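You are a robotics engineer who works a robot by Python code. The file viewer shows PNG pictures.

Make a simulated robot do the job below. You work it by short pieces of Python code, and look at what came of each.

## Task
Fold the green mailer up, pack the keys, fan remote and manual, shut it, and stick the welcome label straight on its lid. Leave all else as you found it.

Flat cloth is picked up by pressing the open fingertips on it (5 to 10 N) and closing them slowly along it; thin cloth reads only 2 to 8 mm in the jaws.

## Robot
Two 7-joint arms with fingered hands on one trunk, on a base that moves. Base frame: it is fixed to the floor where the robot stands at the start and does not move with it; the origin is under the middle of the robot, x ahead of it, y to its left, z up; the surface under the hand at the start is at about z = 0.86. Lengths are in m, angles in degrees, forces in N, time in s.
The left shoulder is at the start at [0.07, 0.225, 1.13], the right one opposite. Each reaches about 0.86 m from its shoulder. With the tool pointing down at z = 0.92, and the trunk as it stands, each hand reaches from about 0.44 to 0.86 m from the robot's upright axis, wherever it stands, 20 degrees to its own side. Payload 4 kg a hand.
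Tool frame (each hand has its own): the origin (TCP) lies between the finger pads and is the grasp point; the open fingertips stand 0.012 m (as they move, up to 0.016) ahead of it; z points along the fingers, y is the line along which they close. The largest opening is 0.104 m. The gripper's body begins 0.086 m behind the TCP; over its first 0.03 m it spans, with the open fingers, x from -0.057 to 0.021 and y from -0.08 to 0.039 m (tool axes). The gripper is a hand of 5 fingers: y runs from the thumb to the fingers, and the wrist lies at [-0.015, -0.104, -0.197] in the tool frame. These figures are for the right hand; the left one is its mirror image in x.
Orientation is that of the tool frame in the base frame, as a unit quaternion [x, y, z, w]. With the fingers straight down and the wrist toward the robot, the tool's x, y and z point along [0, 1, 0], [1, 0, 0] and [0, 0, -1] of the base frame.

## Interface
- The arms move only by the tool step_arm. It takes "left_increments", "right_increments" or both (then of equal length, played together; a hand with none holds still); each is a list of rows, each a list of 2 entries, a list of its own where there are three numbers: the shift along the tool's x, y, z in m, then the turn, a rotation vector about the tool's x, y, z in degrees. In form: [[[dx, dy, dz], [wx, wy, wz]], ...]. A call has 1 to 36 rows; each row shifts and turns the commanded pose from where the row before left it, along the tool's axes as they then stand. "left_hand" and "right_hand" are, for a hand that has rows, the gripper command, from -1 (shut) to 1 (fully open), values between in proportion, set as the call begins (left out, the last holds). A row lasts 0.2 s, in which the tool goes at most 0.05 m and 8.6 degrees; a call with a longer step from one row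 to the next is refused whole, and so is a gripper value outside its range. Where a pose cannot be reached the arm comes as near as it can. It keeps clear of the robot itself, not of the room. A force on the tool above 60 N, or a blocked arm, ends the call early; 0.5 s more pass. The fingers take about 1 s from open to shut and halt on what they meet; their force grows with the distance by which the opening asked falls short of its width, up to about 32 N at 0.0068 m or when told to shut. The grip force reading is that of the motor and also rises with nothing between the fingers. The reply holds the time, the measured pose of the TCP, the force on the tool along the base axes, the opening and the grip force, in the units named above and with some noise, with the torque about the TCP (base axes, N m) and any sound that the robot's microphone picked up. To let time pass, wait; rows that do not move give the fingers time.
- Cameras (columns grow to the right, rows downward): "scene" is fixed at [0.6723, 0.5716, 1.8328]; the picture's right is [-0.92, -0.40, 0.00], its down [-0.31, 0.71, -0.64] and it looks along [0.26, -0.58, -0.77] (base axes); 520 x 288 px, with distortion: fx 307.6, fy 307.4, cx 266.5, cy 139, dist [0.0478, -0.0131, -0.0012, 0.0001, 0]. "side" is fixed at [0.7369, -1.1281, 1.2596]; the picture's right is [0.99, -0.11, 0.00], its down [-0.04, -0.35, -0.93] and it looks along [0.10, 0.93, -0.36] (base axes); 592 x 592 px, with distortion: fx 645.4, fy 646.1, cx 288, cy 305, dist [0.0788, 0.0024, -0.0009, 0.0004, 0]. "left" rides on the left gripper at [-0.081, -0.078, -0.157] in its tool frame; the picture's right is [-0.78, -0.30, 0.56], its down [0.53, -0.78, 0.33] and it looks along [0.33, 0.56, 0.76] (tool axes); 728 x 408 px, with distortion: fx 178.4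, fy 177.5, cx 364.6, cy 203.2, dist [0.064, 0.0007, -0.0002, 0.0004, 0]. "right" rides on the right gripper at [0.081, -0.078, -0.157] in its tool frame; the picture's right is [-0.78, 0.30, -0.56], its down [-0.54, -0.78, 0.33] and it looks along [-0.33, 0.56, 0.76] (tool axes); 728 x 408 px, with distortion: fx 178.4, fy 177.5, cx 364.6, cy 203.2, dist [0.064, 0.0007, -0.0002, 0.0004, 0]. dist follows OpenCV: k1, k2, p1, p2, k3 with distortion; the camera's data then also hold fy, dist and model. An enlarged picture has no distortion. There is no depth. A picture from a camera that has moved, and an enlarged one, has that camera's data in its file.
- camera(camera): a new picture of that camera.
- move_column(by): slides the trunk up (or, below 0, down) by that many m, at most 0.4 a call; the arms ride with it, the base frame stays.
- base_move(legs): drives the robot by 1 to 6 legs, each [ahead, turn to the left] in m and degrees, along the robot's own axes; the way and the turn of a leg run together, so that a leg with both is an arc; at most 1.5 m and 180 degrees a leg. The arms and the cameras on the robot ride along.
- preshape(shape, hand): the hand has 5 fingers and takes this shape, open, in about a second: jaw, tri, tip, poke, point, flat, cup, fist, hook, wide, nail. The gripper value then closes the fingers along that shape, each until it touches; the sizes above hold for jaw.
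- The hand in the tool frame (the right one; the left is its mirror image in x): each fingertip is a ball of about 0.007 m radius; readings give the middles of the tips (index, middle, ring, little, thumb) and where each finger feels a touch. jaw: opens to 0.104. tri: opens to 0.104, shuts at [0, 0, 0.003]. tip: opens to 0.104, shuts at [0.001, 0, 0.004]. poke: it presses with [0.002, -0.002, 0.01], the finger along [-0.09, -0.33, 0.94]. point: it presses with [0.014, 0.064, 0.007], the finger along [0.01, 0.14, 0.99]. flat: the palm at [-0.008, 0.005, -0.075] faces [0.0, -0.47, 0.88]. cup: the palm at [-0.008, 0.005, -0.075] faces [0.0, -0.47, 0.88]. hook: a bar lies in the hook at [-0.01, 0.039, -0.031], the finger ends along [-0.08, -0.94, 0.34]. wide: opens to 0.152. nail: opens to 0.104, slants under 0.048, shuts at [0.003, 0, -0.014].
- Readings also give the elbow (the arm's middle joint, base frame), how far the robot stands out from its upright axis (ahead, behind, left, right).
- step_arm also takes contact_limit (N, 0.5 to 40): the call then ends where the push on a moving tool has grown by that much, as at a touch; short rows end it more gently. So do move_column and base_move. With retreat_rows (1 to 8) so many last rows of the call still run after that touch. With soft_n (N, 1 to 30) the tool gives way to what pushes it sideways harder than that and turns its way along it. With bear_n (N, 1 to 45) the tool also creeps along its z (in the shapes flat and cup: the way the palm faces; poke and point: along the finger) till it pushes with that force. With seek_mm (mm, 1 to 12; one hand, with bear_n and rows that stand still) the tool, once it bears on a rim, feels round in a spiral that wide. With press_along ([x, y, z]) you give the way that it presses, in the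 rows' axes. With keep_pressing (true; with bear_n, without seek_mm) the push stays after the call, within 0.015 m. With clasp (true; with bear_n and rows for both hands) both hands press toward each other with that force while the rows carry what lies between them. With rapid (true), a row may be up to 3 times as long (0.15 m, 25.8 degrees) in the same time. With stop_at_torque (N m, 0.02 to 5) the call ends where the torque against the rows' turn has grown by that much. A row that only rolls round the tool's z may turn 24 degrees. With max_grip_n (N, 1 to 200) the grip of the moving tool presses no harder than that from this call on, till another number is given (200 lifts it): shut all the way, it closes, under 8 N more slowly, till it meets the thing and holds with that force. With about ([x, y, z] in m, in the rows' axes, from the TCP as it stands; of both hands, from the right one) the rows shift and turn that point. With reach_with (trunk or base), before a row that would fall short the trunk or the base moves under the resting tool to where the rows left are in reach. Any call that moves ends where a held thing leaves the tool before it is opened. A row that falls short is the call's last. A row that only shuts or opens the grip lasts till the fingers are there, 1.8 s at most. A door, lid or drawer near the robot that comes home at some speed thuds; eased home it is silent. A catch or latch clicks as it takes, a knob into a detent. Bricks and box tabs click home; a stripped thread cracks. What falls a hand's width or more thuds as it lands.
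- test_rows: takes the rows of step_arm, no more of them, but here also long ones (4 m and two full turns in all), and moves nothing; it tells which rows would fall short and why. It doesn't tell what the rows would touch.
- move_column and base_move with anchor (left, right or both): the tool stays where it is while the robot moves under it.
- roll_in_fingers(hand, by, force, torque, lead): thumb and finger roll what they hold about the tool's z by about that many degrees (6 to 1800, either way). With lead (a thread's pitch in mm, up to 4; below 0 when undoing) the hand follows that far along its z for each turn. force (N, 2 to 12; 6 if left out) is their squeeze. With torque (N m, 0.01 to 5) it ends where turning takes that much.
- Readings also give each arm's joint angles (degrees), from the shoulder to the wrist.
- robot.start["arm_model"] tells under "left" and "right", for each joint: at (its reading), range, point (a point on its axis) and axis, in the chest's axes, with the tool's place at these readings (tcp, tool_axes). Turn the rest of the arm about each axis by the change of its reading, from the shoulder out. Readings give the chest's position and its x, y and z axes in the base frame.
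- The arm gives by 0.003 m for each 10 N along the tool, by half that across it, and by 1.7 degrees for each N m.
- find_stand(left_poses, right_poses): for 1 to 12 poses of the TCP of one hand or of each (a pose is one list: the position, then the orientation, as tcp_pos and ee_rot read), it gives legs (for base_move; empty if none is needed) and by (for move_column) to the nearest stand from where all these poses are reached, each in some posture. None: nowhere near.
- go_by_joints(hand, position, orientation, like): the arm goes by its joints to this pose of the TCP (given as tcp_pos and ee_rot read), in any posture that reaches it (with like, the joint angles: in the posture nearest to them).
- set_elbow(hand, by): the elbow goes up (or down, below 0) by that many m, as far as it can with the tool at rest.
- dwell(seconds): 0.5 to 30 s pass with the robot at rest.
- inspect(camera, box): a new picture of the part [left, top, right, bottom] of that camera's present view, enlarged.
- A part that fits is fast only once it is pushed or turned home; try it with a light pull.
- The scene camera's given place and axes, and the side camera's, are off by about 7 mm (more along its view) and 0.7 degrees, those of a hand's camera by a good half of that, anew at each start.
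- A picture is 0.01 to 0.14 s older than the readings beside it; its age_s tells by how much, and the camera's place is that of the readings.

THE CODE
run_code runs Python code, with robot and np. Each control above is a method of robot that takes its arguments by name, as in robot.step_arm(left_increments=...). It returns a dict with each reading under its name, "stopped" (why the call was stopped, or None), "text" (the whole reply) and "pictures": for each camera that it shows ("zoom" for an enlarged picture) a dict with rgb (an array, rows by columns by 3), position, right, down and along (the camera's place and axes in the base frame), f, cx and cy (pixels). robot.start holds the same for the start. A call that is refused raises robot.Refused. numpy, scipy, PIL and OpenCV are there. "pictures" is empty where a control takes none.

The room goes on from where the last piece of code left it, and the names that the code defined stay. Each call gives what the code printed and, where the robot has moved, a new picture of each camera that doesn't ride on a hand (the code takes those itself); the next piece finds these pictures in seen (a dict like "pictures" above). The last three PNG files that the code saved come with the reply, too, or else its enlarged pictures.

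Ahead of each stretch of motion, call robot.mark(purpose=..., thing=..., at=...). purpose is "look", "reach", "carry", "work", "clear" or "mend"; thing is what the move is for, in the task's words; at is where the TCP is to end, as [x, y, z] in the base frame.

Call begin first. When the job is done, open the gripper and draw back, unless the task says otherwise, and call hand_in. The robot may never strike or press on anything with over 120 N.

Request:
begin()

```text
The code runs in /workdir/runs/start0.
time_s: 0.0
left_tcp_pos: [0.4497, 0.186, 1.0652]
left_ee_rot: [0.707, 0.707, 0.0, 0.001]
left_wrist_force: [-0.5, 0.0, -1.7]
left_moment: [0.0, -0.01, 0.0]
left_gripper_width: 0.1035
left_grasp_force: 0.0
left_shape: jaw
left_fingertips: [[-0.0062, 0.0579, 0.0035], [0.0107, 0.0579, 0.0043], [0.0277, 0.0592, -0.0004], [0.0425, 0.0572, -0.0189], [0.0001, -0.0587, 0.0019]]
left_joint angles: [74.0, 44.8, -41.4, 130.1, 65.0, -115.2, 64.0]
left_elbow: [0.3037, 0.4463, 1.0788]
right_tcp_pos: [0.541, -0.2828, 1.0903]
right_ee_rot: [0.707, 0.707, 0.0, 0.0]
right_wrist_force: [-0.3, -0.3, 0.2]
right_moment: [0.01, 0.01, 0.0]
right_gripper_width: 0.1036
right_grasp_force: 0.1
right_shape: jaw
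right_fingertips: [[0.0056, 0.0581, 0.0032], [-0.0116, 0.0586, 0.0037], [-0.0278, 0.0595, 0.0], [-0.0428, 0.0577, -0.0194], [0.0002, -0.0588, 0.0016]]
right_joint angles: [79.2, 55.1, -45.8, 108.8, -113.3, 99.7, -138.6]
right_elbow: [0.2665, -0.486, 1.1042]
trunk travel left (down, up): [-0.625, 0.315]
robot x, y, heading: [-0.002, 0.0003, 0.1]
stands out: [0.617, 0.27, 0.526, 0.568]
chest position: [0.0, 0.0001, 1.1295]
chest axes: [[1.0, 0.0, -0.0002], [0.0, 1.0, 0.0], [0.0002, 0.0, 1.0]]
at 0 s; pictures: scene, side
```

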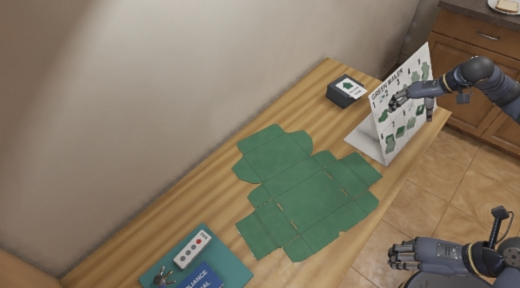

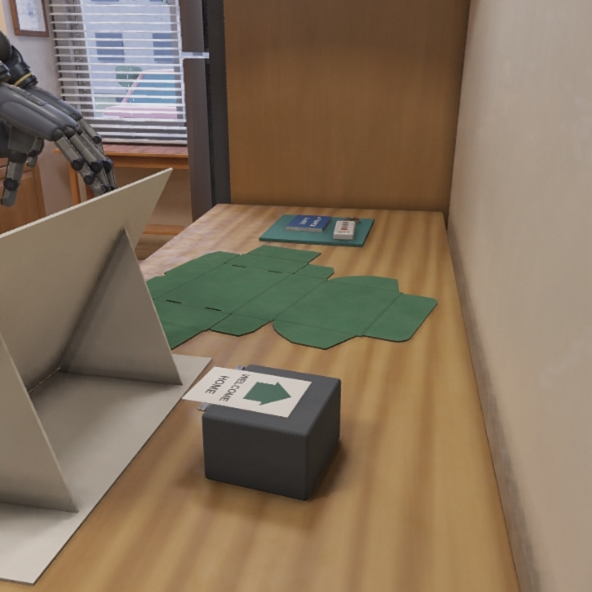

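```python
import numpy as np, cv2
from PIL import Image
print(robot.start.keys())
print(robot.start['arm_model'])
for k,v in robot.start['pictures'].items():
    print(k,{a:b for a,b in v.items() if a!='rgb'})
def save(p,name,s=1):
    im=Image.fromarray(np.asarray(p['rgb']))
    if s!=1: im=im.resize((int(im.width*s),int(im.height*s)),Image.LANCZOS)
    im.save(name)
r=robot.inspect(camera='scene',box=[340,30,450,175]); print(r['text']); save(r['pictures']['zoom'],'a.png')
print({a:b for a,b in r['pictures']['zoom'].items() if a!='rgb'}, r['pictures']['zoom']['rgb'].shape)
r=robot.inspect(camera='scene',box=[220,110,400,275]); save(r['pictures']['zoom'],'b.png'); zB=r['pictures']['zoom']
r=robot.inspect(camera='scene',box=[125,200,265,288]); save(r['pictures']['zoom'],'c.png'); zC=r['pictures']['zoom']
```

```text
dict_keys(['stopped', 'text', 'time_s', 'left_tcp_pos', 'left_ee_rot', 'left_wrist_force', 'left_moment', 'left_gripper_width', 'left_grasp_force', 'left_shape', 'left_fingertips', 'left_joint angles', 'left_elbow', 'right_tcp_pos', 'right_ee_rot', 'right_wrist_force', 'right_moment', 'right_gripper_width', 'right_grasp_force', 'right_shape', 'right_fingertips', 'right_joint angles', 'right_elbow', 'trunk travel left (down, up)', 'robot x, y, heading', 'stands out', 'chest position', 'chest axes', 'pictures', 'arm_model'])
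{'left': {'at': [74.01, 44.83, -41.43, 130.13, 65.02, -115.17, 63.96], 'range': [[-66.0, 170.0], [-23.0, 147.0], [-147.0, 147.0], [2.0, 144.0], [-164.0, 164.0], [-115.0, 115.0], [-172.0, 172.0]], 'point': [[0.0698, 0.155, 0.0001], [0.0698, 0.225, 0.0001], [0.1373, 0.2948, -0.0193], [0.3079, 0.4483, -0.0525], [0.3328, 0.3724, 0.0096], [0.3458, 0.2009, 0.1316], [0.3789, 0.2009, 0.0876]], 'axis': [[0.0, -1.0, 0.0], [0.2752, 0.0, 0.9614], [-0.6818, -0.705, 0.1952], [0.326, -0.5317, -0.7817], [-0.0613, 0.8132, -0.5787], [-0.7174, -0.439, -0.5409], [-0.602, -0.0001, 0.7985]], 'slides': [False, False, False, False, False, False, False], 'tcp': [0.4503, 0.1859, -0.0657], 'tool_axes': [[-0.0001, 1.0, 0.0], [1.0, 0.0001, 0.0002], [0.0002, 0.0, -1.0]]}, 'right': {'at': [79.2, 55.12, -45.78, 108.82, -113.31, 99.66, -138.57], 'range': [[-66.0, 170.0], [-23.0, 147.0], [-147.0, 147.0], [2.0, 144.0], [-164.0, 164.0], [-115.0, 115.0], [-172.0, 172.0]], 'point': [[0.0698, -0.155, 0.0001], [0.0698, -0.225, 0.0001], [0.1254, -0.3062, -0.0105], [0.2693, -0.4875, -0.0237], [0.333, -0.4356, 0.0354], [0.4361, -0.2981, 0.1574], [0.4692, -0.298, 0.1135]], 'axis': [[0.0, -1.0, 0.0], [-0.1872, 0.0, -0.9823], [0.5618, -0.8203, -0.107], [-0.4279, -0.3988, 0.8111], [0.4889, 0.6526, 0.5788], [-0.5288, 0.7494, -0.3984], [0.6019, 0.0003, -0.7985]], 'slides': [False, False, False, False, False, False, False], 'tcp': [0.5406, -0.283, -0.0398], 'tool_axes': [[-0.0006, 1.0, -0.0001], [1.0, 0.0006, 0.0002], [0.0002, -0.0001, -1.0]]}}
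scene {'position': array([0.6723, 0.5716, 1.8328]), 'right': array([-0.9152, -0.403 ,  0.    ]), 'down': array([-0.3112,  0.7066, -0.6355]), 'along': array([ 0.2561, -0.5816, -0.7721]), 'f': 307.6, 'cx': 266.5, 'cy': 139.0, 'fy': 307.4, 'dist': array([ 0.0478, -0.0131, -0.0012,  0.0001,  0.    ]), 'model': 'radial', 'age_s': 0.077}
right {'position': array([ 0.4629, -0.2018,  1.2434]), 'right': array([ 0.2961, -0.7756,  0.5574]), 'down': array([-0.777 , -0.535 , -0.3317]), 'along': array([ 0.5555, -0.335 , -0.761 ]), 'f': 178.4, 'cx': 364.6, 'cy': 203.2, 'fy': 177.5, 'dist': array([ 0.064 ,  0.0007, -0.0002,  0.0004,  0.    ]), 'model': 'radial', 'age_s': 0.036}
left {'position': array([0.373 , 0.1047, 1.2211]), 'right': array([-0.2955, -0.7761, -0.5571]), 'down': array([-0.7775,  0.5342, -0.3319]), 'along': array([ 0.5552,  0.335 , -0.7613]), 'f': 178.4, 'cx': 364.6, 'cy': 203.2, 'fy': 177.5, 'dist': array([ 0.064 ,  0.0007, -0.0002,  0.0004,  0.    ]), 'model': 'radial', 'age_s': 0.033}
side {'position': array([ 0.7369, -1.1281,  1.2596]), 'right': array([ 0.994 , -0.1094,  0.    ]), 'down': array([-0.0389, -0.3534, -0.9347]), 'along': array([ 0.1023,  0.9291, -0.3555]), 'f': 645.4, 'cx': 288.0, 'cy': 305.0, 'fy': 646.1, 'dist': array([ 0.0788,  0.0024, -0.0009,  0.0004,  0.    ]), 'model': 'radial', 'age_s': 0.119}
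2.01 times; it has an f, cx and cy of its own
{'position': array([0.6723, 0.5716, 1.8328]), 'right': array([-0.9152, -0.403 ,  0.    ]), 'down': array([-0.3112,  0.7066, -0.6355]), 'along': array([ 0.2561, -0.5816, -0.7721]), 'f': 617.1, 'cx': 5.5, 'cy': 216.7, 'age_s': 0.077} (289, 520, 3)
at 0 s; pictures: a.png, b.png, c.png
```

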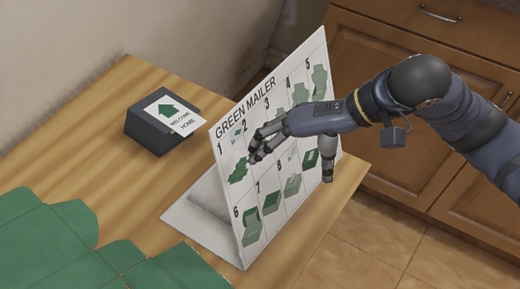

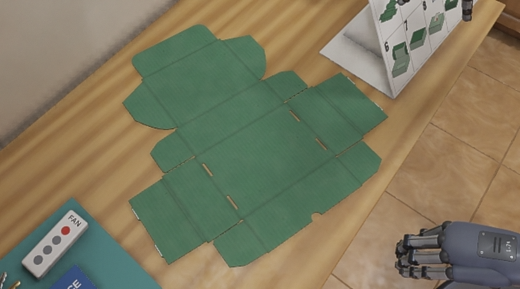

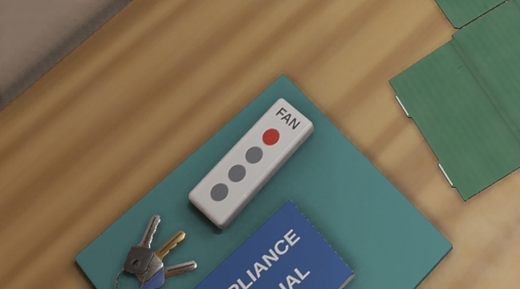

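```python
r=robot.camera(camera='right'); pR=r['pictures']['right']; save(pR,'a.png',2)
r=robot.camera(camera='left'); pL=r['pictures']['left']; save(pL,'b.png',2)
r=robot.inspect(camera='scene',box=[360,70,440,165]); print(r['text']); save(r['pictures']['zoom'],'c.png',2)
```

```text
3.06 times; it has an f, cx and cy of its own
at 0 s; pictures: a.png, b.png, c.png
```

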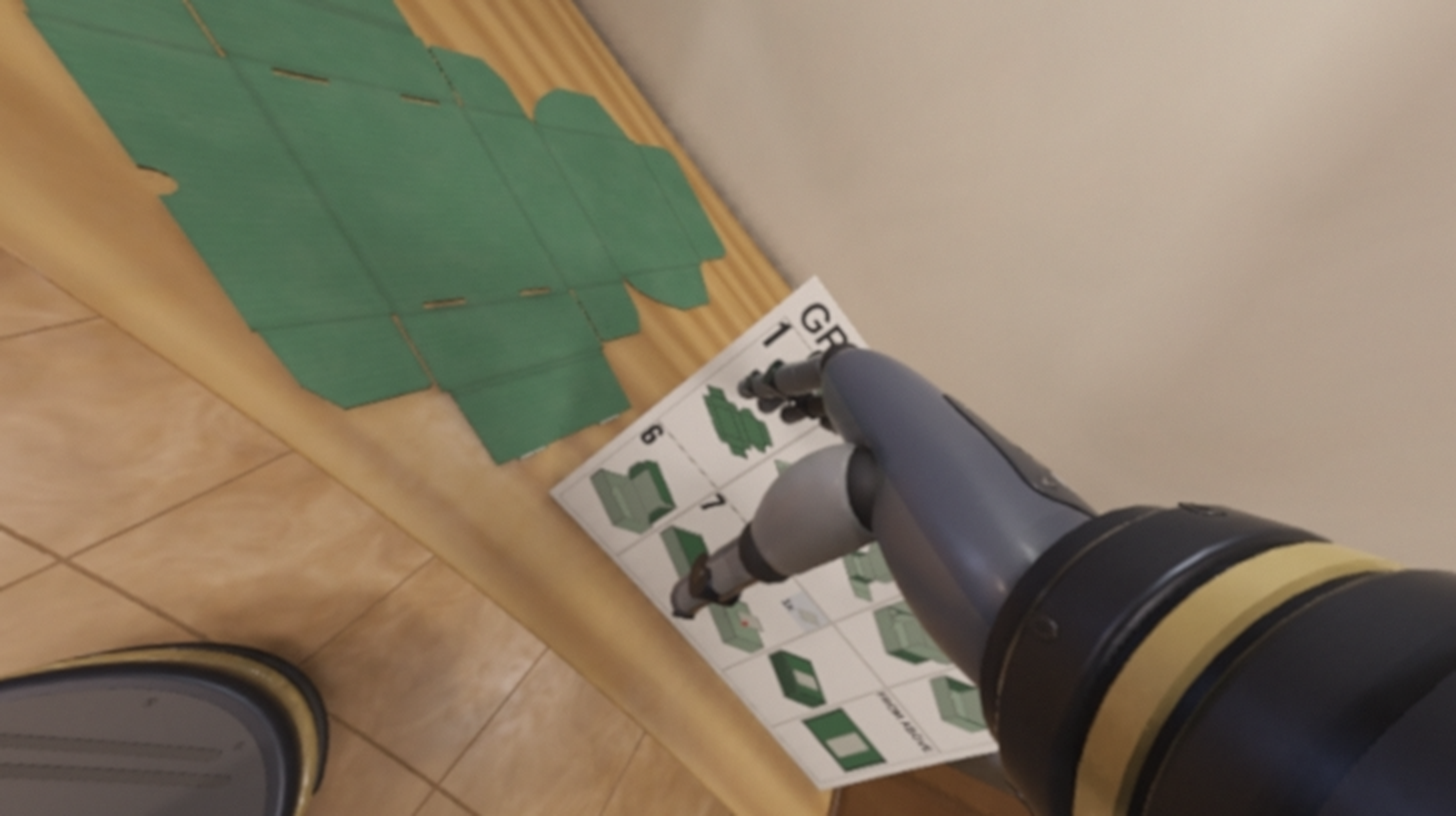

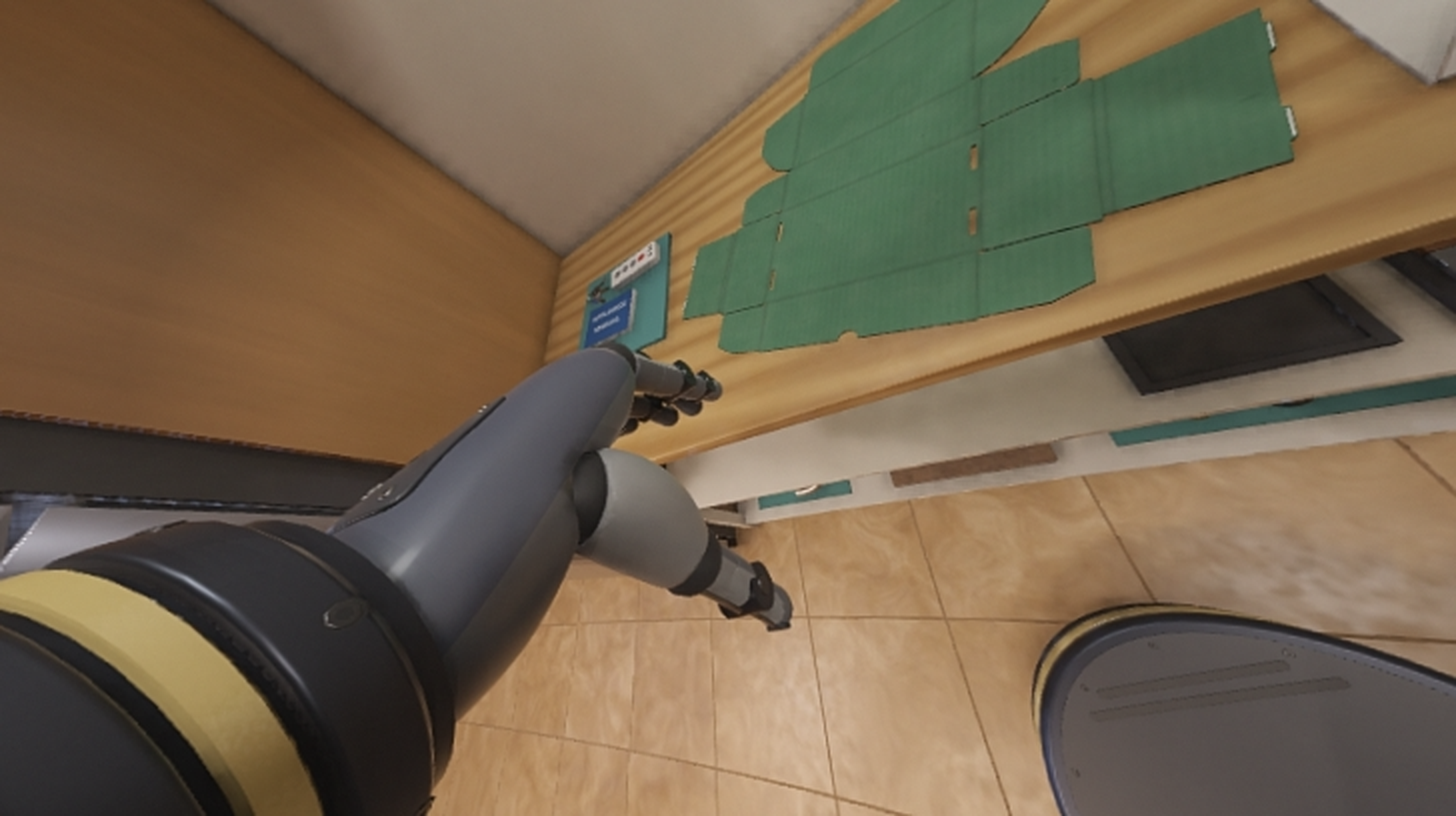

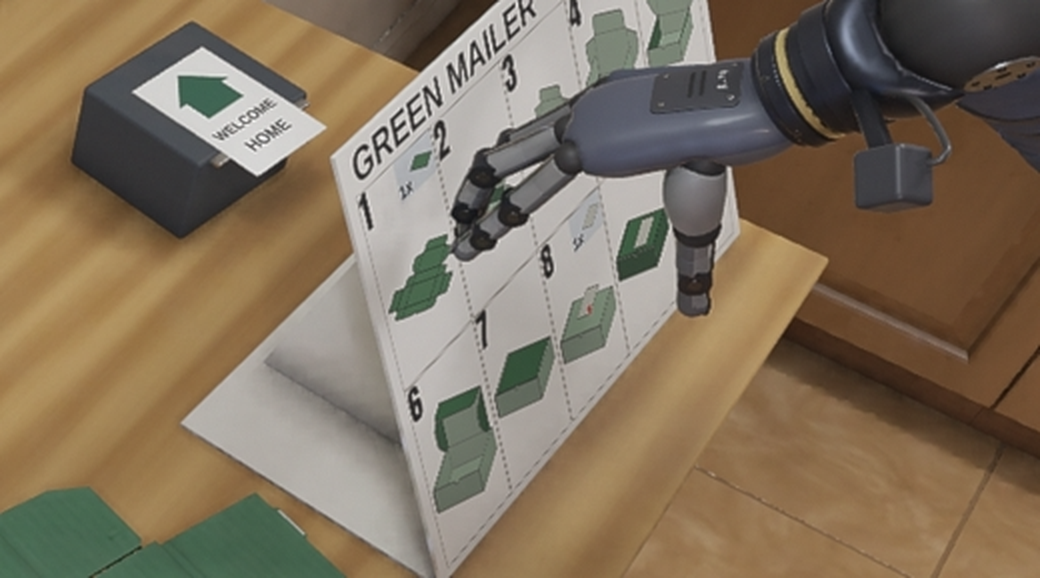

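```python
r=robot.inspect(camera='right',box=[270,170,430,300]); print(r['text']); save(r['pictures']['zoom'],'a.png',2)
r=robot.inspect(camera='right',box=[340,260,510,400]); print(r['text']); save(r['pictures']['zoom'],'b.png',2)
r=robot.inspect(camera='scene',box=[390,40,450,120]); print(r['text']); save(r['pictures']['zoom'],'c.png',2)
```

```text
3.17 times; it has an f, cx and cy of its own
3.14 times; it has an f, cx and cy of its own
3.65 times; it has an f, cx and cy of its own
at 0 s; pictures: a.png, b.png, c.png
```

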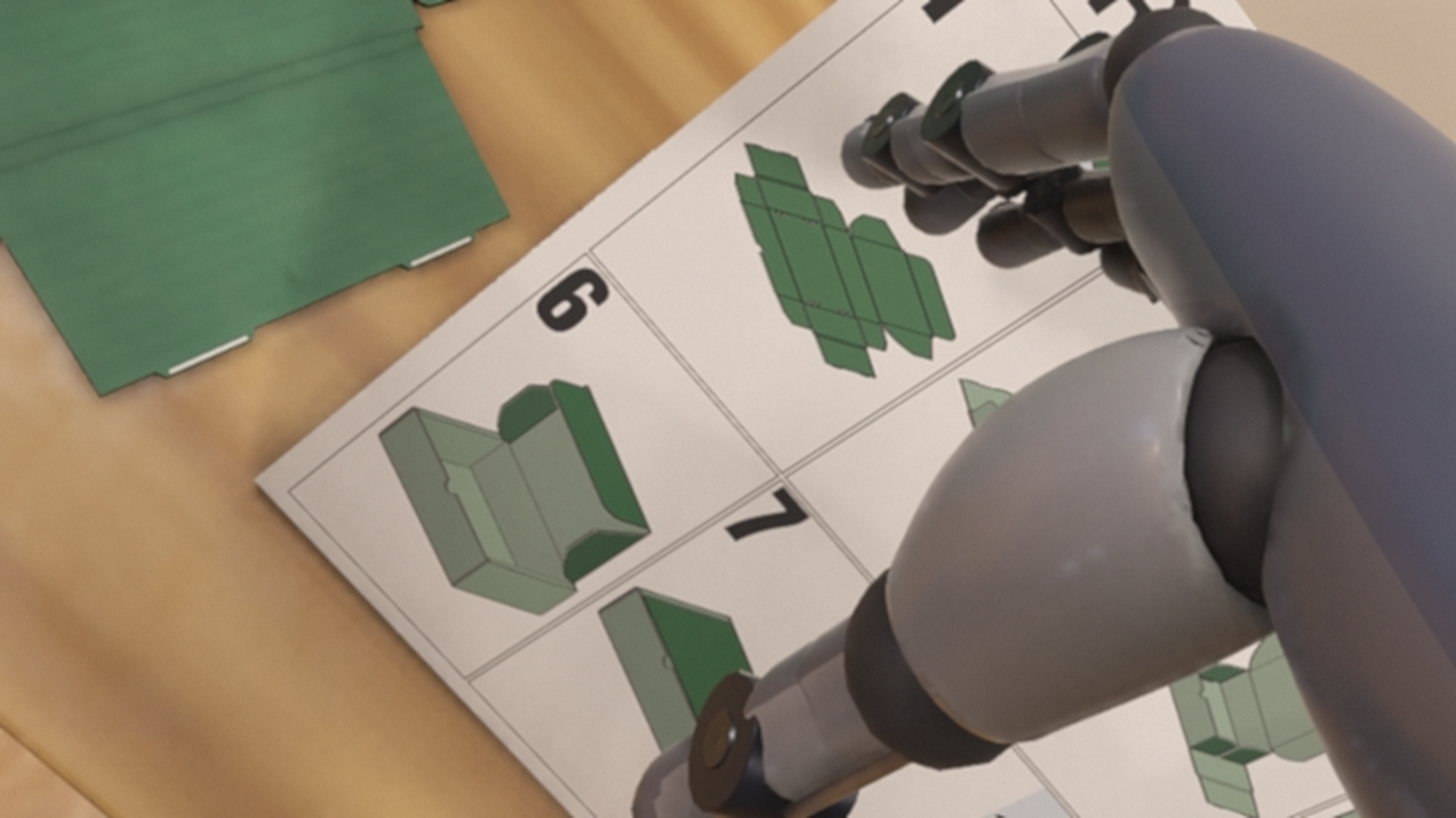

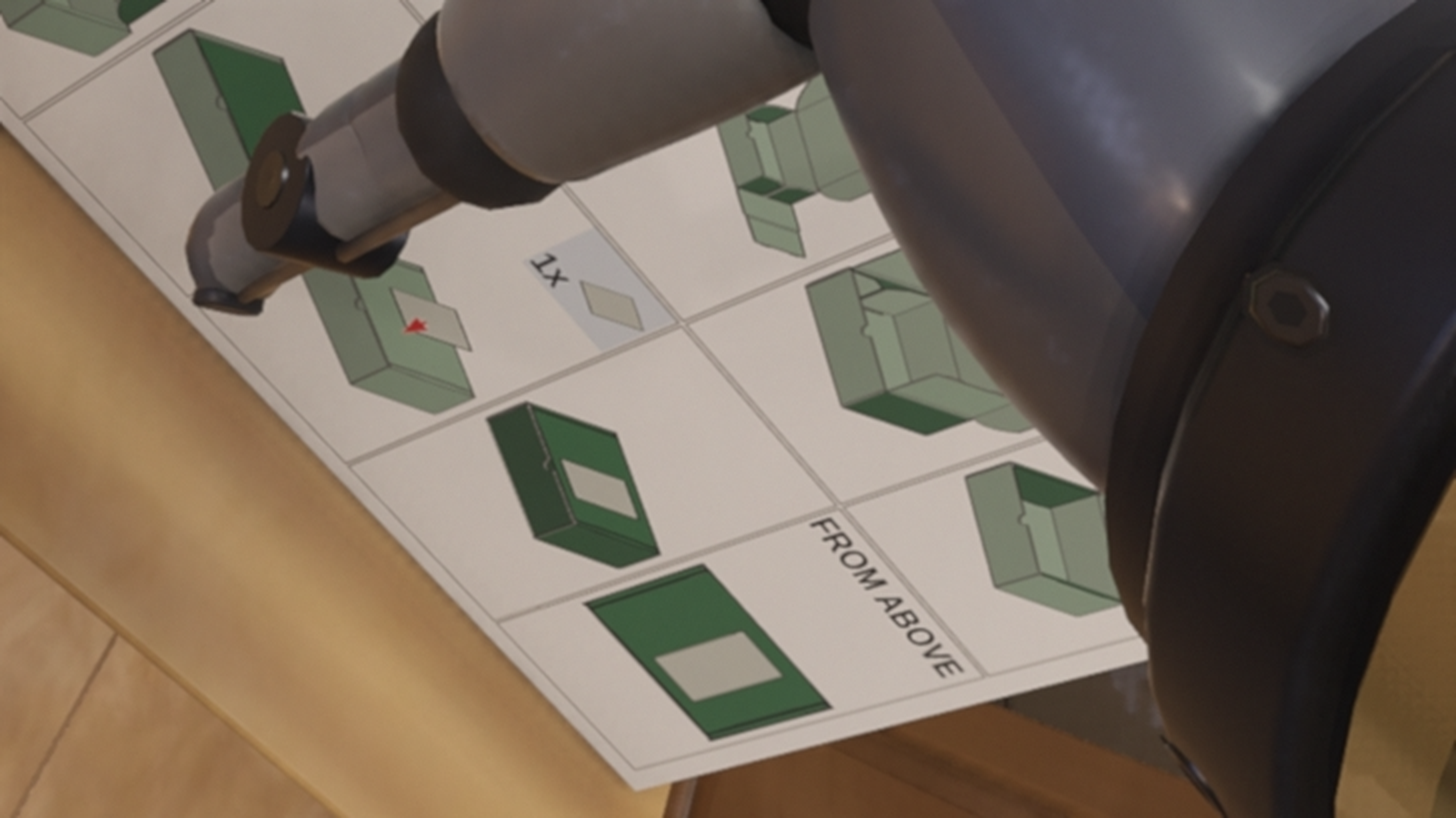

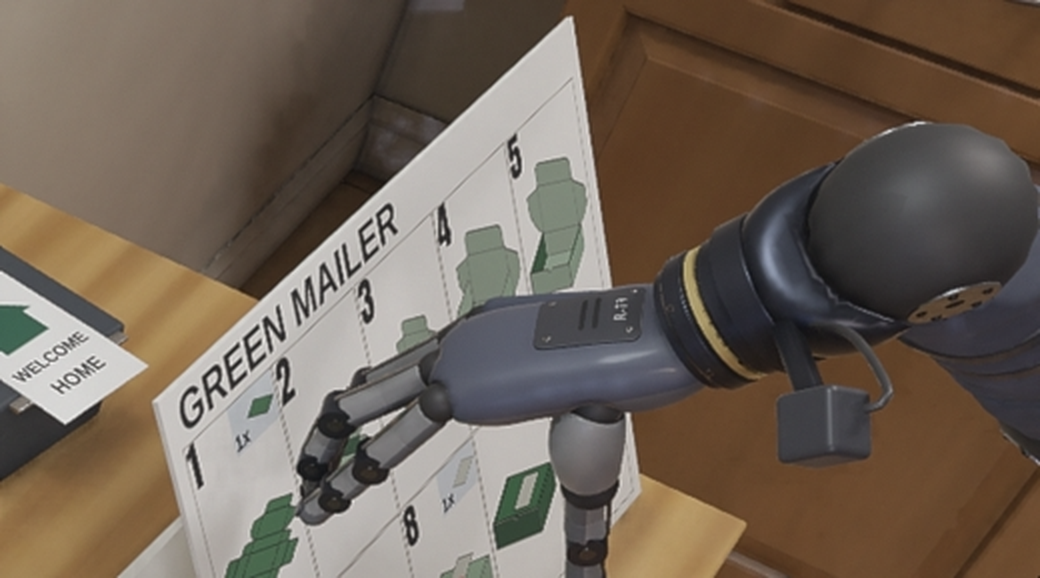

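```python
from scipy.spatial.transform import Rotation as Rot
np.set_printoptions(precision=4,suppress=True,linewidth=160)
def proj(p,X):
    X=np.asarray(X,float); d=X-np.asarray(p['position'])
    x=d@np.asarray(p['right']); y=d@np.asarray(p['down']); z=d@np.asarray(p['along'])
    zz=np.where(z>1e-4,z,np.nan)
    x=x/zz; y=y/zz
    if 'dist' in p:
        k1,k2,p1,p2,k3=p['dist']; r2=x*x+y*y; f=1+k1*r2+k2*r2**2+k3*r2**3
        x,y=x*f+2*p1*x*y+p2*(r2+2*x*x), y*f+p1*(r2+2*y*y)+2*p2*x*y
    return np.stack([p['f']*x+p['cx'],p.get('fy',p['f'])*y+p['cy']],-1)
def ray(p,u,v):
    x=(u-p['cx'])/p['f']; y=(v-p['cy'])/p.get('fy',p['f'])
    if 'dist' in p:
        k1,k2,p1,p2,k3=p['dist']; x0,y0=x,y
        for _ in range(50):
            r2=x*x+y*y; f=1+k1*r2+k2*r2**2+k3*r2**3
            x=(x0-(2*p1*x*y+p2*(r2+2*x*x)))/f; y=(y0-(p1*(r2+2*y*y)+2*p2*x*y))/f
    d=x*np.asarray(p['right'])+y*np.asarray(p['down'])+np.asarray(p['along'])
    return d/np.linalg.norm(d)
def onz(p,u,v,z):
    d=ray(p,u,v); o=np.asarray(p['position']); return o+d*(z-o[2])/d[2]
def tri(obs):
    A=np.zeros((3,3)); b=np.zeros(3)
    for p,u,v in obs:
        d=ray(p,u,v); M=np.eye(3)-np.outer(d,d); A+=M; b+=M@np.asarray(p['position'])
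    X=np.linalg.solve(A,b)
    res=[np.linalg.norm(np.cross(X-np.asarray(p['position']),ray(p,u,v))) for p,u,v in obs]
    return X,np.array(res)
def top(p,z,x0,x1,y0,y1,res=0.0005,grid=0.05,name=None):
    # image: up = +x, left = +y
    xs=np.arange(x1,x0,-res); ys=np.arange(y1,y0,-res)
    Y,X=np.meshgrid(ys,xs); P=np.stack([X,Y,np.full_like(X,z)],-1)
    uv=np.nan_to_num(proj(p,P),nan=-1).astype(np.float32)
    im=cv2.remap(np.asarray(p['rgb']),uv[...,0],uv[...,1],cv2.INTER_CUBIC)
    if grid:
        for g in np.arange(np.ceil(x0/grid)*grid,x1,grid):
            r=int(round((x1-g)/res)); cv2.line(im,(0,r),(12,r),(255,255,0),1); cv2.putText(im,'%.2f'%g,(14,r+4),0,0.4,(255,255,0),1)
            for h in np.arange(np.ceil(y0/grid)*grid,y1,grid):
                c=int(round((y1-h)/res)); cv2.drawMarker(im,(c,r),(255,255,0),0,5,1)
        for h in np.arange(np.ceil(y0/grid)*grid,y1,grid):
            c=int(round((y1-h)/res)); cv2.putText(im,'%.2f'%h,(c-16,12),0,0.4,(255,255,0),1)
    if name: Image.fromarray(im).save(name)
    return im
zS=robot.inspect(camera='scene',box=[225,118,392,268])['pictures']['zoom']
top(zS,0.86,0.45,1.05,-0.35,0.35,name='a.png',res=0.0006)
top(pL,0.86,0.45,1.05,-0.35,0.35,name='b.png',res=0.0006)
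top(pR,0.86,0.45,1.05,-0.35,0.35,name='c.png',res=0.0006)
```

```text
at 0 s; pictures: a.png, b.png, c.png
```

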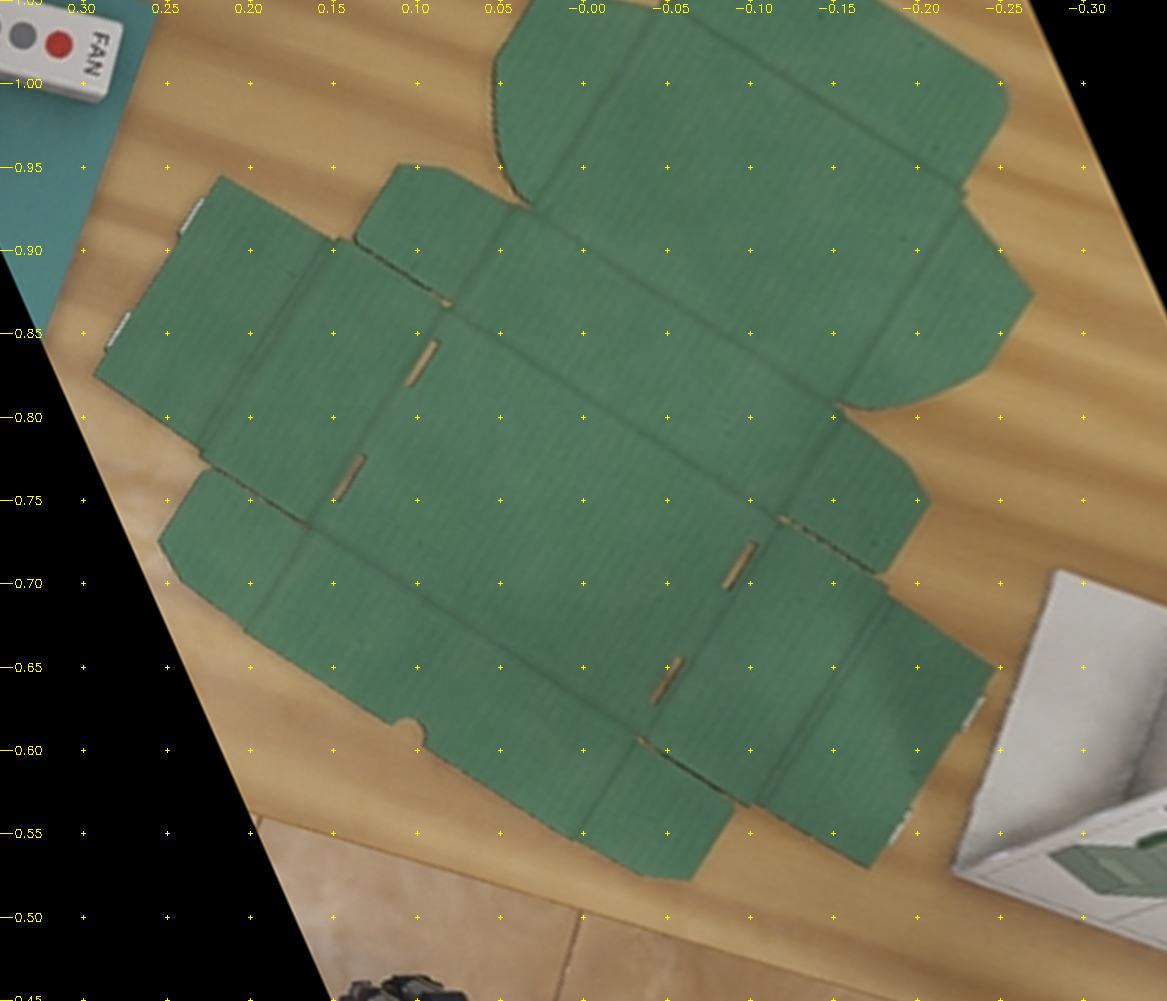

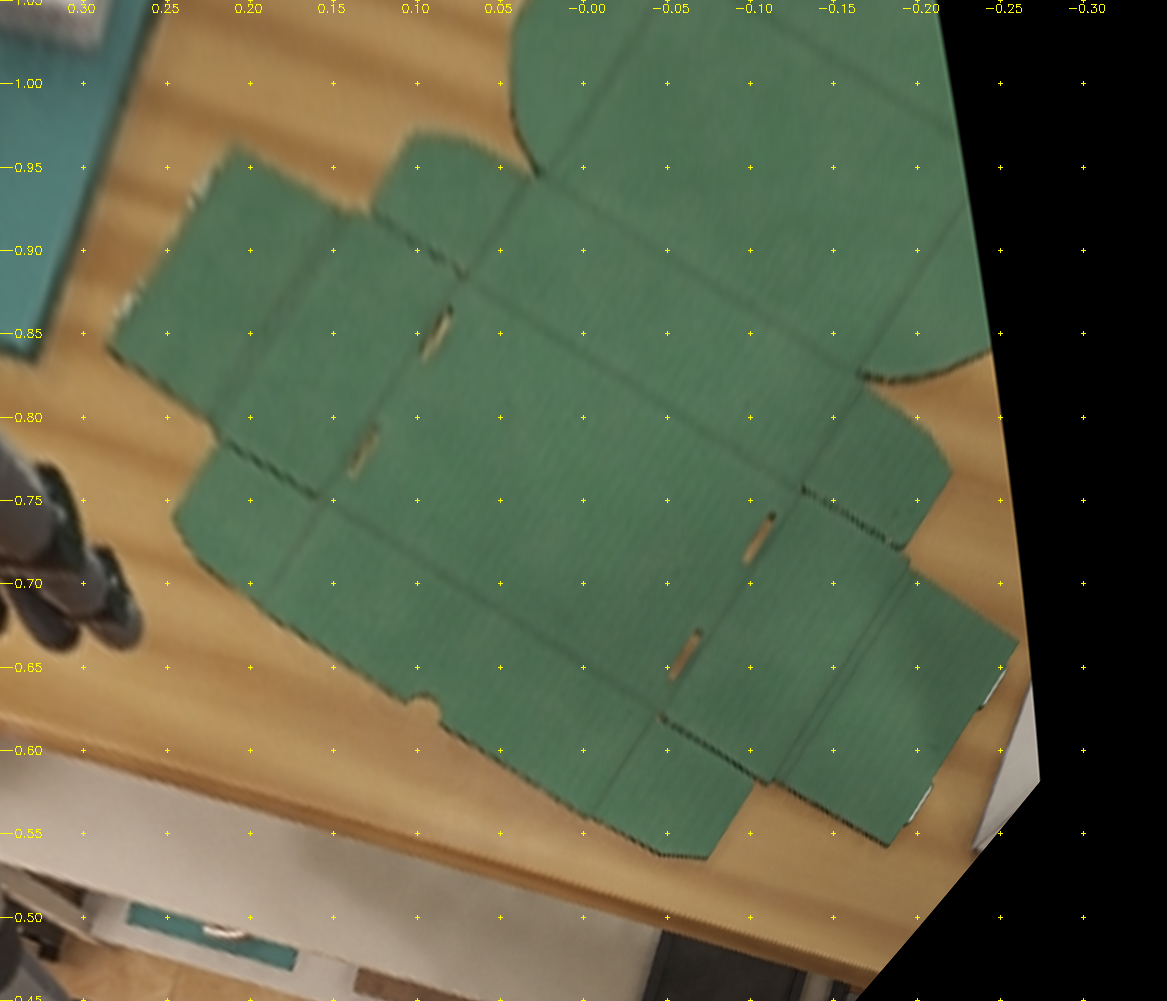

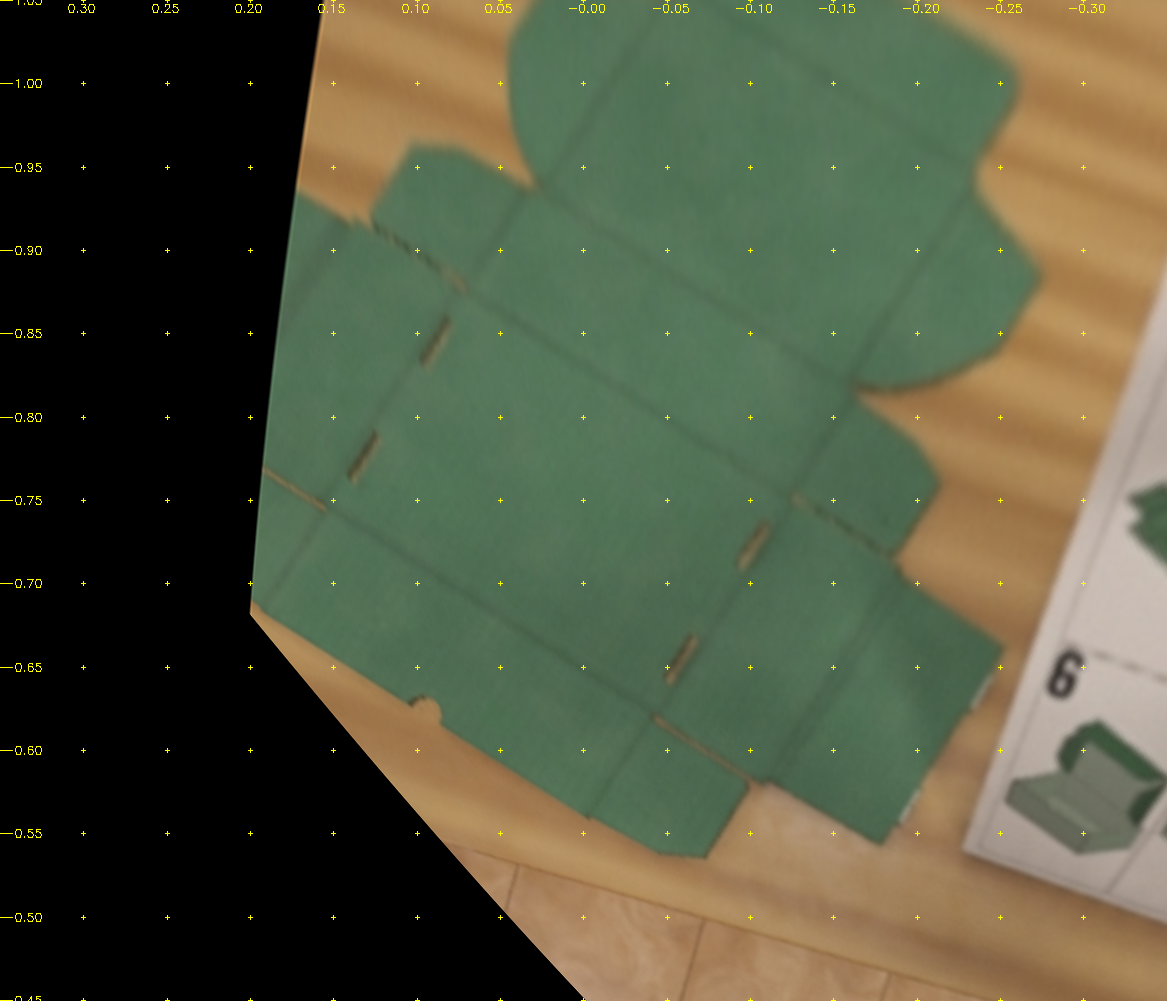

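```python
r=robot.inspect(camera='side',box=[130,230,300,360]); print(r['text']); save(r['pictures']['zoom'],'a.png',2); zs1=r['pictures']['zoom']
r=robot.inspect(camera='side',box=[270,240,450,360]); print(r['text']); save(r['pictures']['zoom'],'b.png',2); zs2=r['pictures']['zoom']
r=robot.inspect(camera='side',box=[255,190,385,260]); print(r['text']); save(r['pictures']['zoom'],'c.png',2); zs3=r['pictures']['zoom']
```

```text
3.50 times; it has an f, cx and cy of its own
3.30 times; it has an f, cx and cy of its own
4.56 times; it has an f, cx and cy of its own
at 0 s; pictures: a.png, b.png, c.png
```

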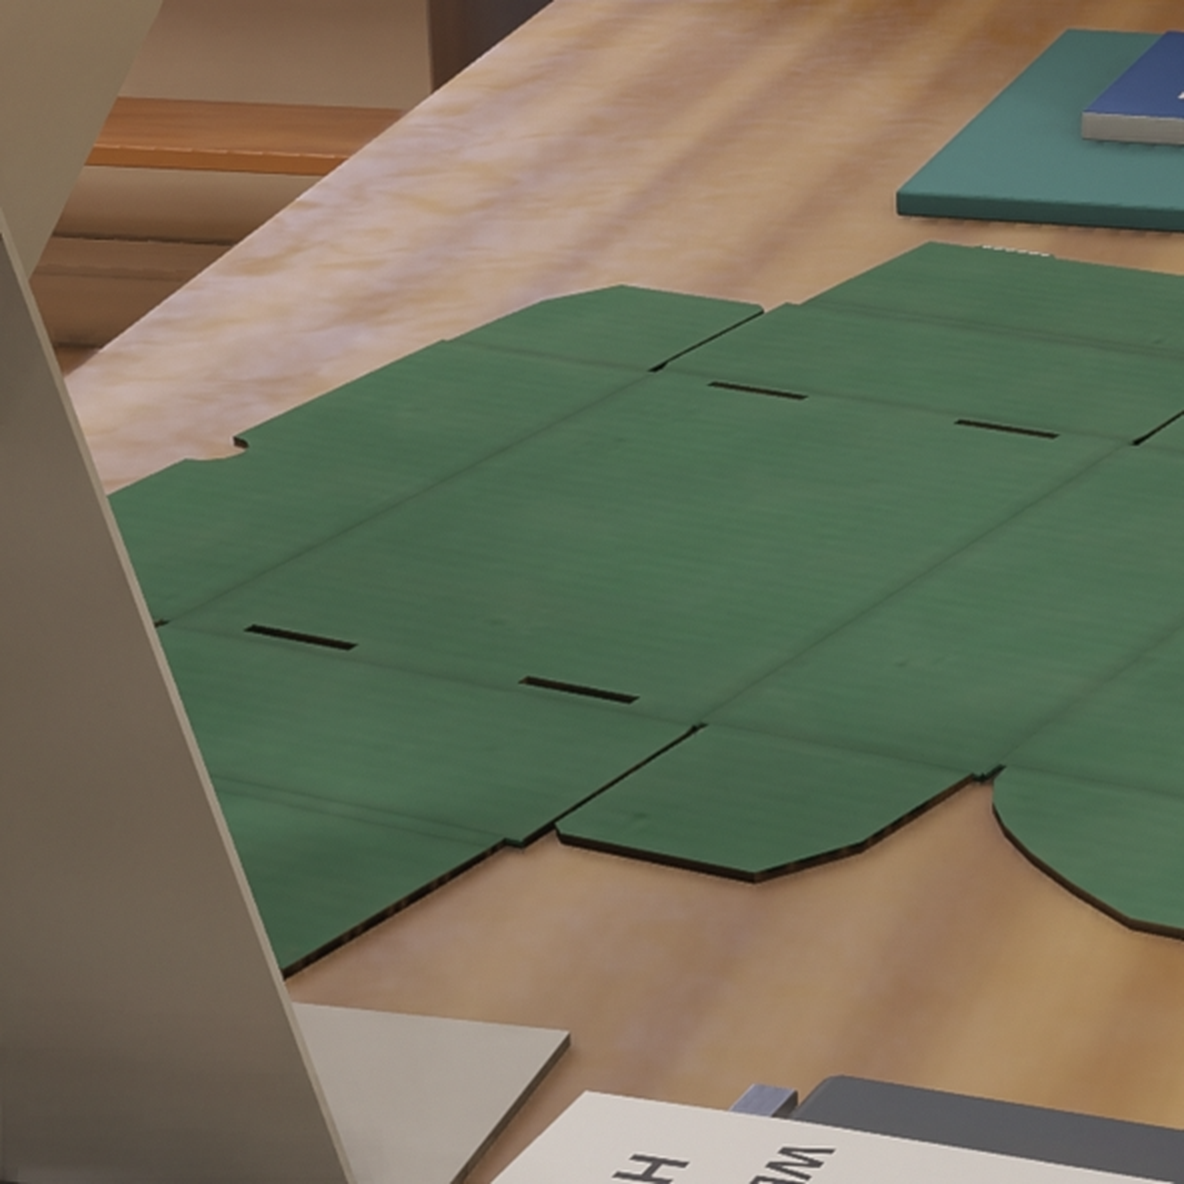

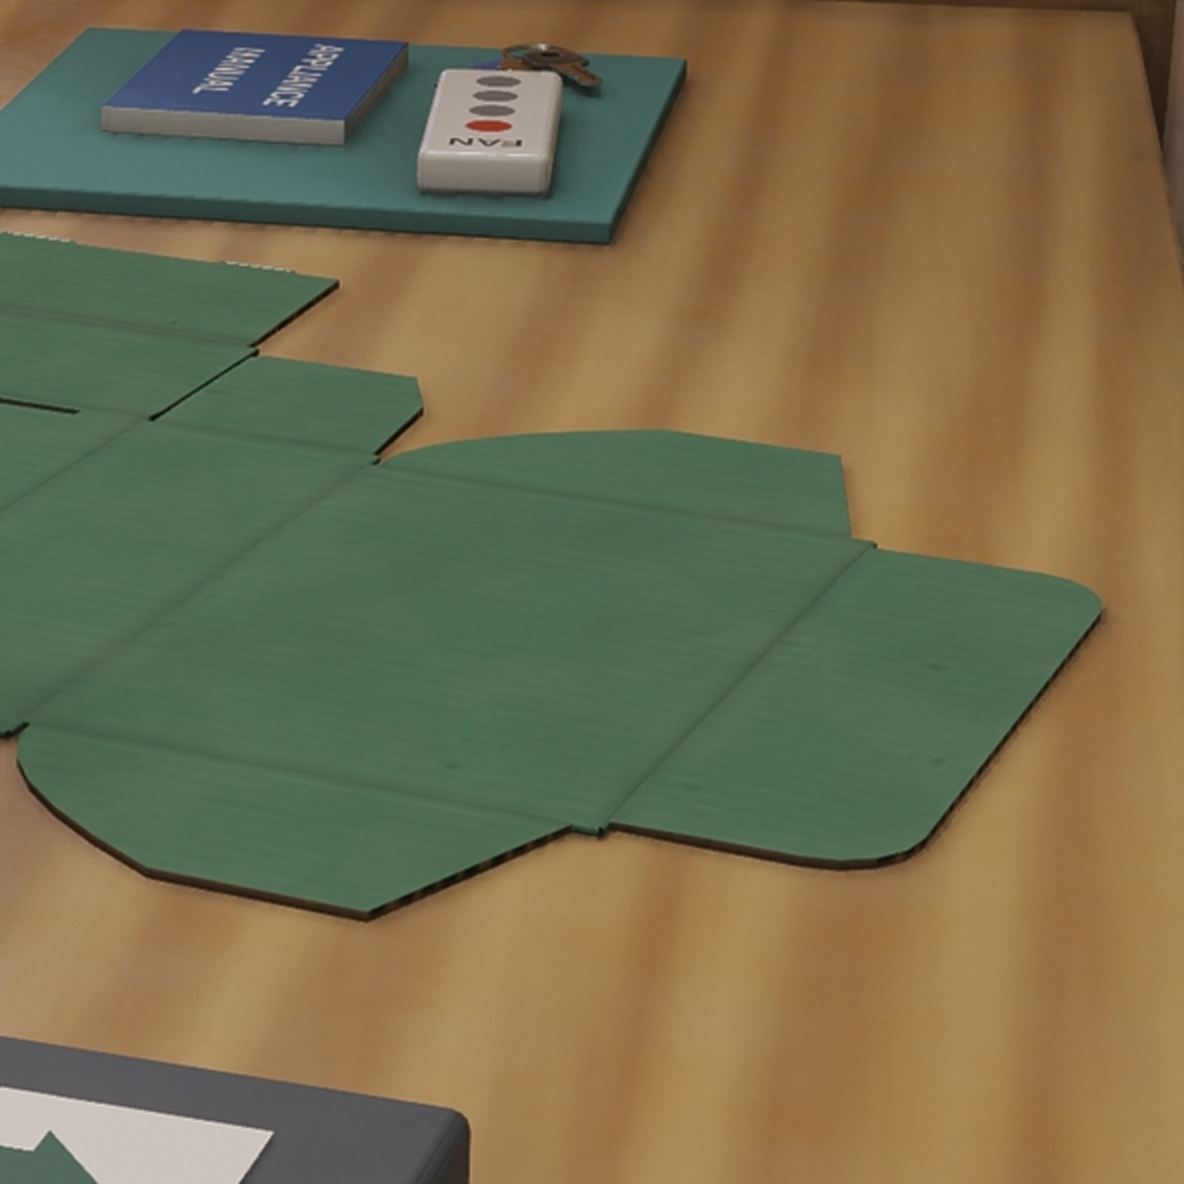

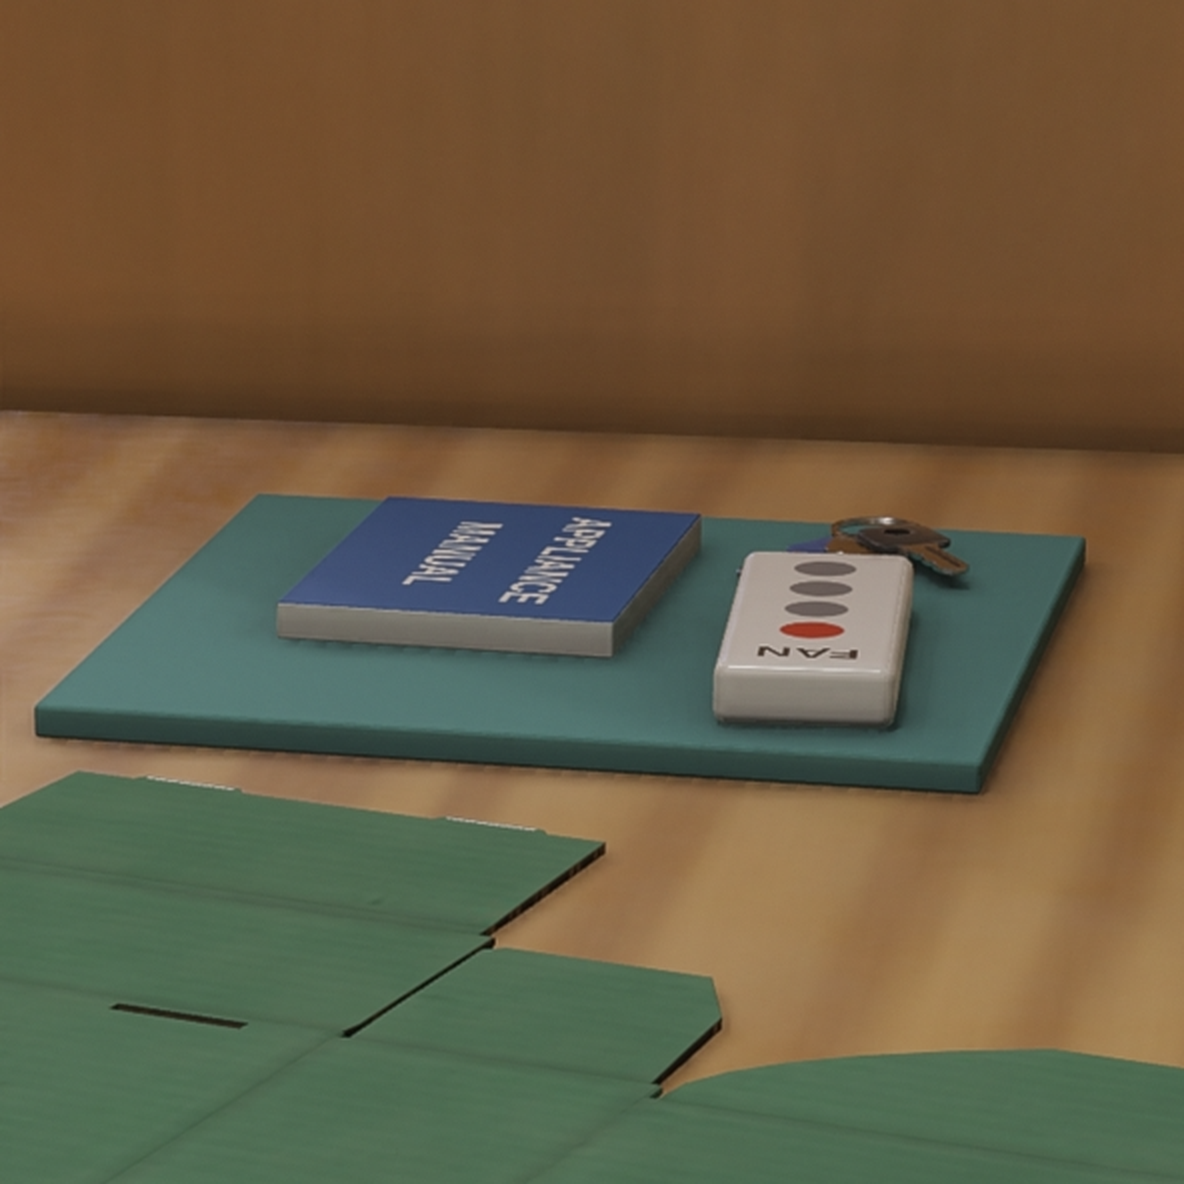

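```python
def zoom(cam,box):
    return robot.inspect(camera=cam,box=[int(round(b)) for b in box])['pictures']['zoom']
def rect(p,O,eu,ev,u0,u1,v0,v1,res):
    us=np.arange(u1,u0,-res); vs=np.arange(v1,v0,-res)
    V,U=np.meshgrid(vs,us); P=np.asarray(O)+U[...,None]*np.asarray(eu)+V[...,None]*np.asarray(ev)
    uv=np.nan_to_num(proj(p,P),nan=-10).astype(np.float32)
    h,w=p['rgb'].shape[:2]
    m=np.minimum(np.minimum(uv[...,0],w-1-uv[...,0]),np.minimum(uv[...,1],h-1-uv[...,1]))
    return cv2.remap(np.asarray(p['rgb']),uv[...,0],uv[...,1],cv2.INTER_CUBIC),np.clip(m,0,30)
def mosaic(ps,O,eu,ev,u0,u1,v0,v1,res,name=None,grid=0.05):
    acc=0;W=0
    for p in ps:
        im,m=rect(p,O,eu,ev,u0,u1,v0,v1,res); acc=acc+im*m[...,None].astype(float); W=W+m
    im=(acc/np.maximum(W,1e-6)[...,None]).astype(np.uint8).copy()
    if grid:
        for g in np.arange(np.ceil(u0/grid)*grid,u1,grid):
            r=int(round((u1-g)/res)); cv2.putText(im,'%.2f'%g,(2,r+4),0,0.4,(255,255,0),1)
            for h in np.arange(np.ceil(v0/grid)*grid,v1,grid):
                c=int(round((v1-h)/res)); cv2.drawMarker(im,(c,r),(255,255,0),0,5,1)
        for h in np.arange(np.ceil(v0/grid)*grid,v1,grid):
            c=int(round((v1-h)/res)); cv2.putText(im,'%.2f'%h,(c-16,12),0,0.4,(255,255,0),1)
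    if name: Image.fromarray(im).save(name)
    return im
tiles0=[]
for cx in (262,312,362):
    for cy in (142,178,214,248):
        tiles0.append(zoom('scene',[cx-43,cy-24,cx+43,cy+24]))
a=np.radians(-32.5); eu=np.array([np.cos(a),np.sin(a),0]); ev=np.array([-np.sin(a),np.cos(a),0])
O=np.array([0.7375,0.0235,0.863])
im=mosaic(tiles0,O,eu,ev,-0.18,0.42,-0.32,0.32,0.0005,'a.png')
```

```text
at 0 s; pictures: a.png
```

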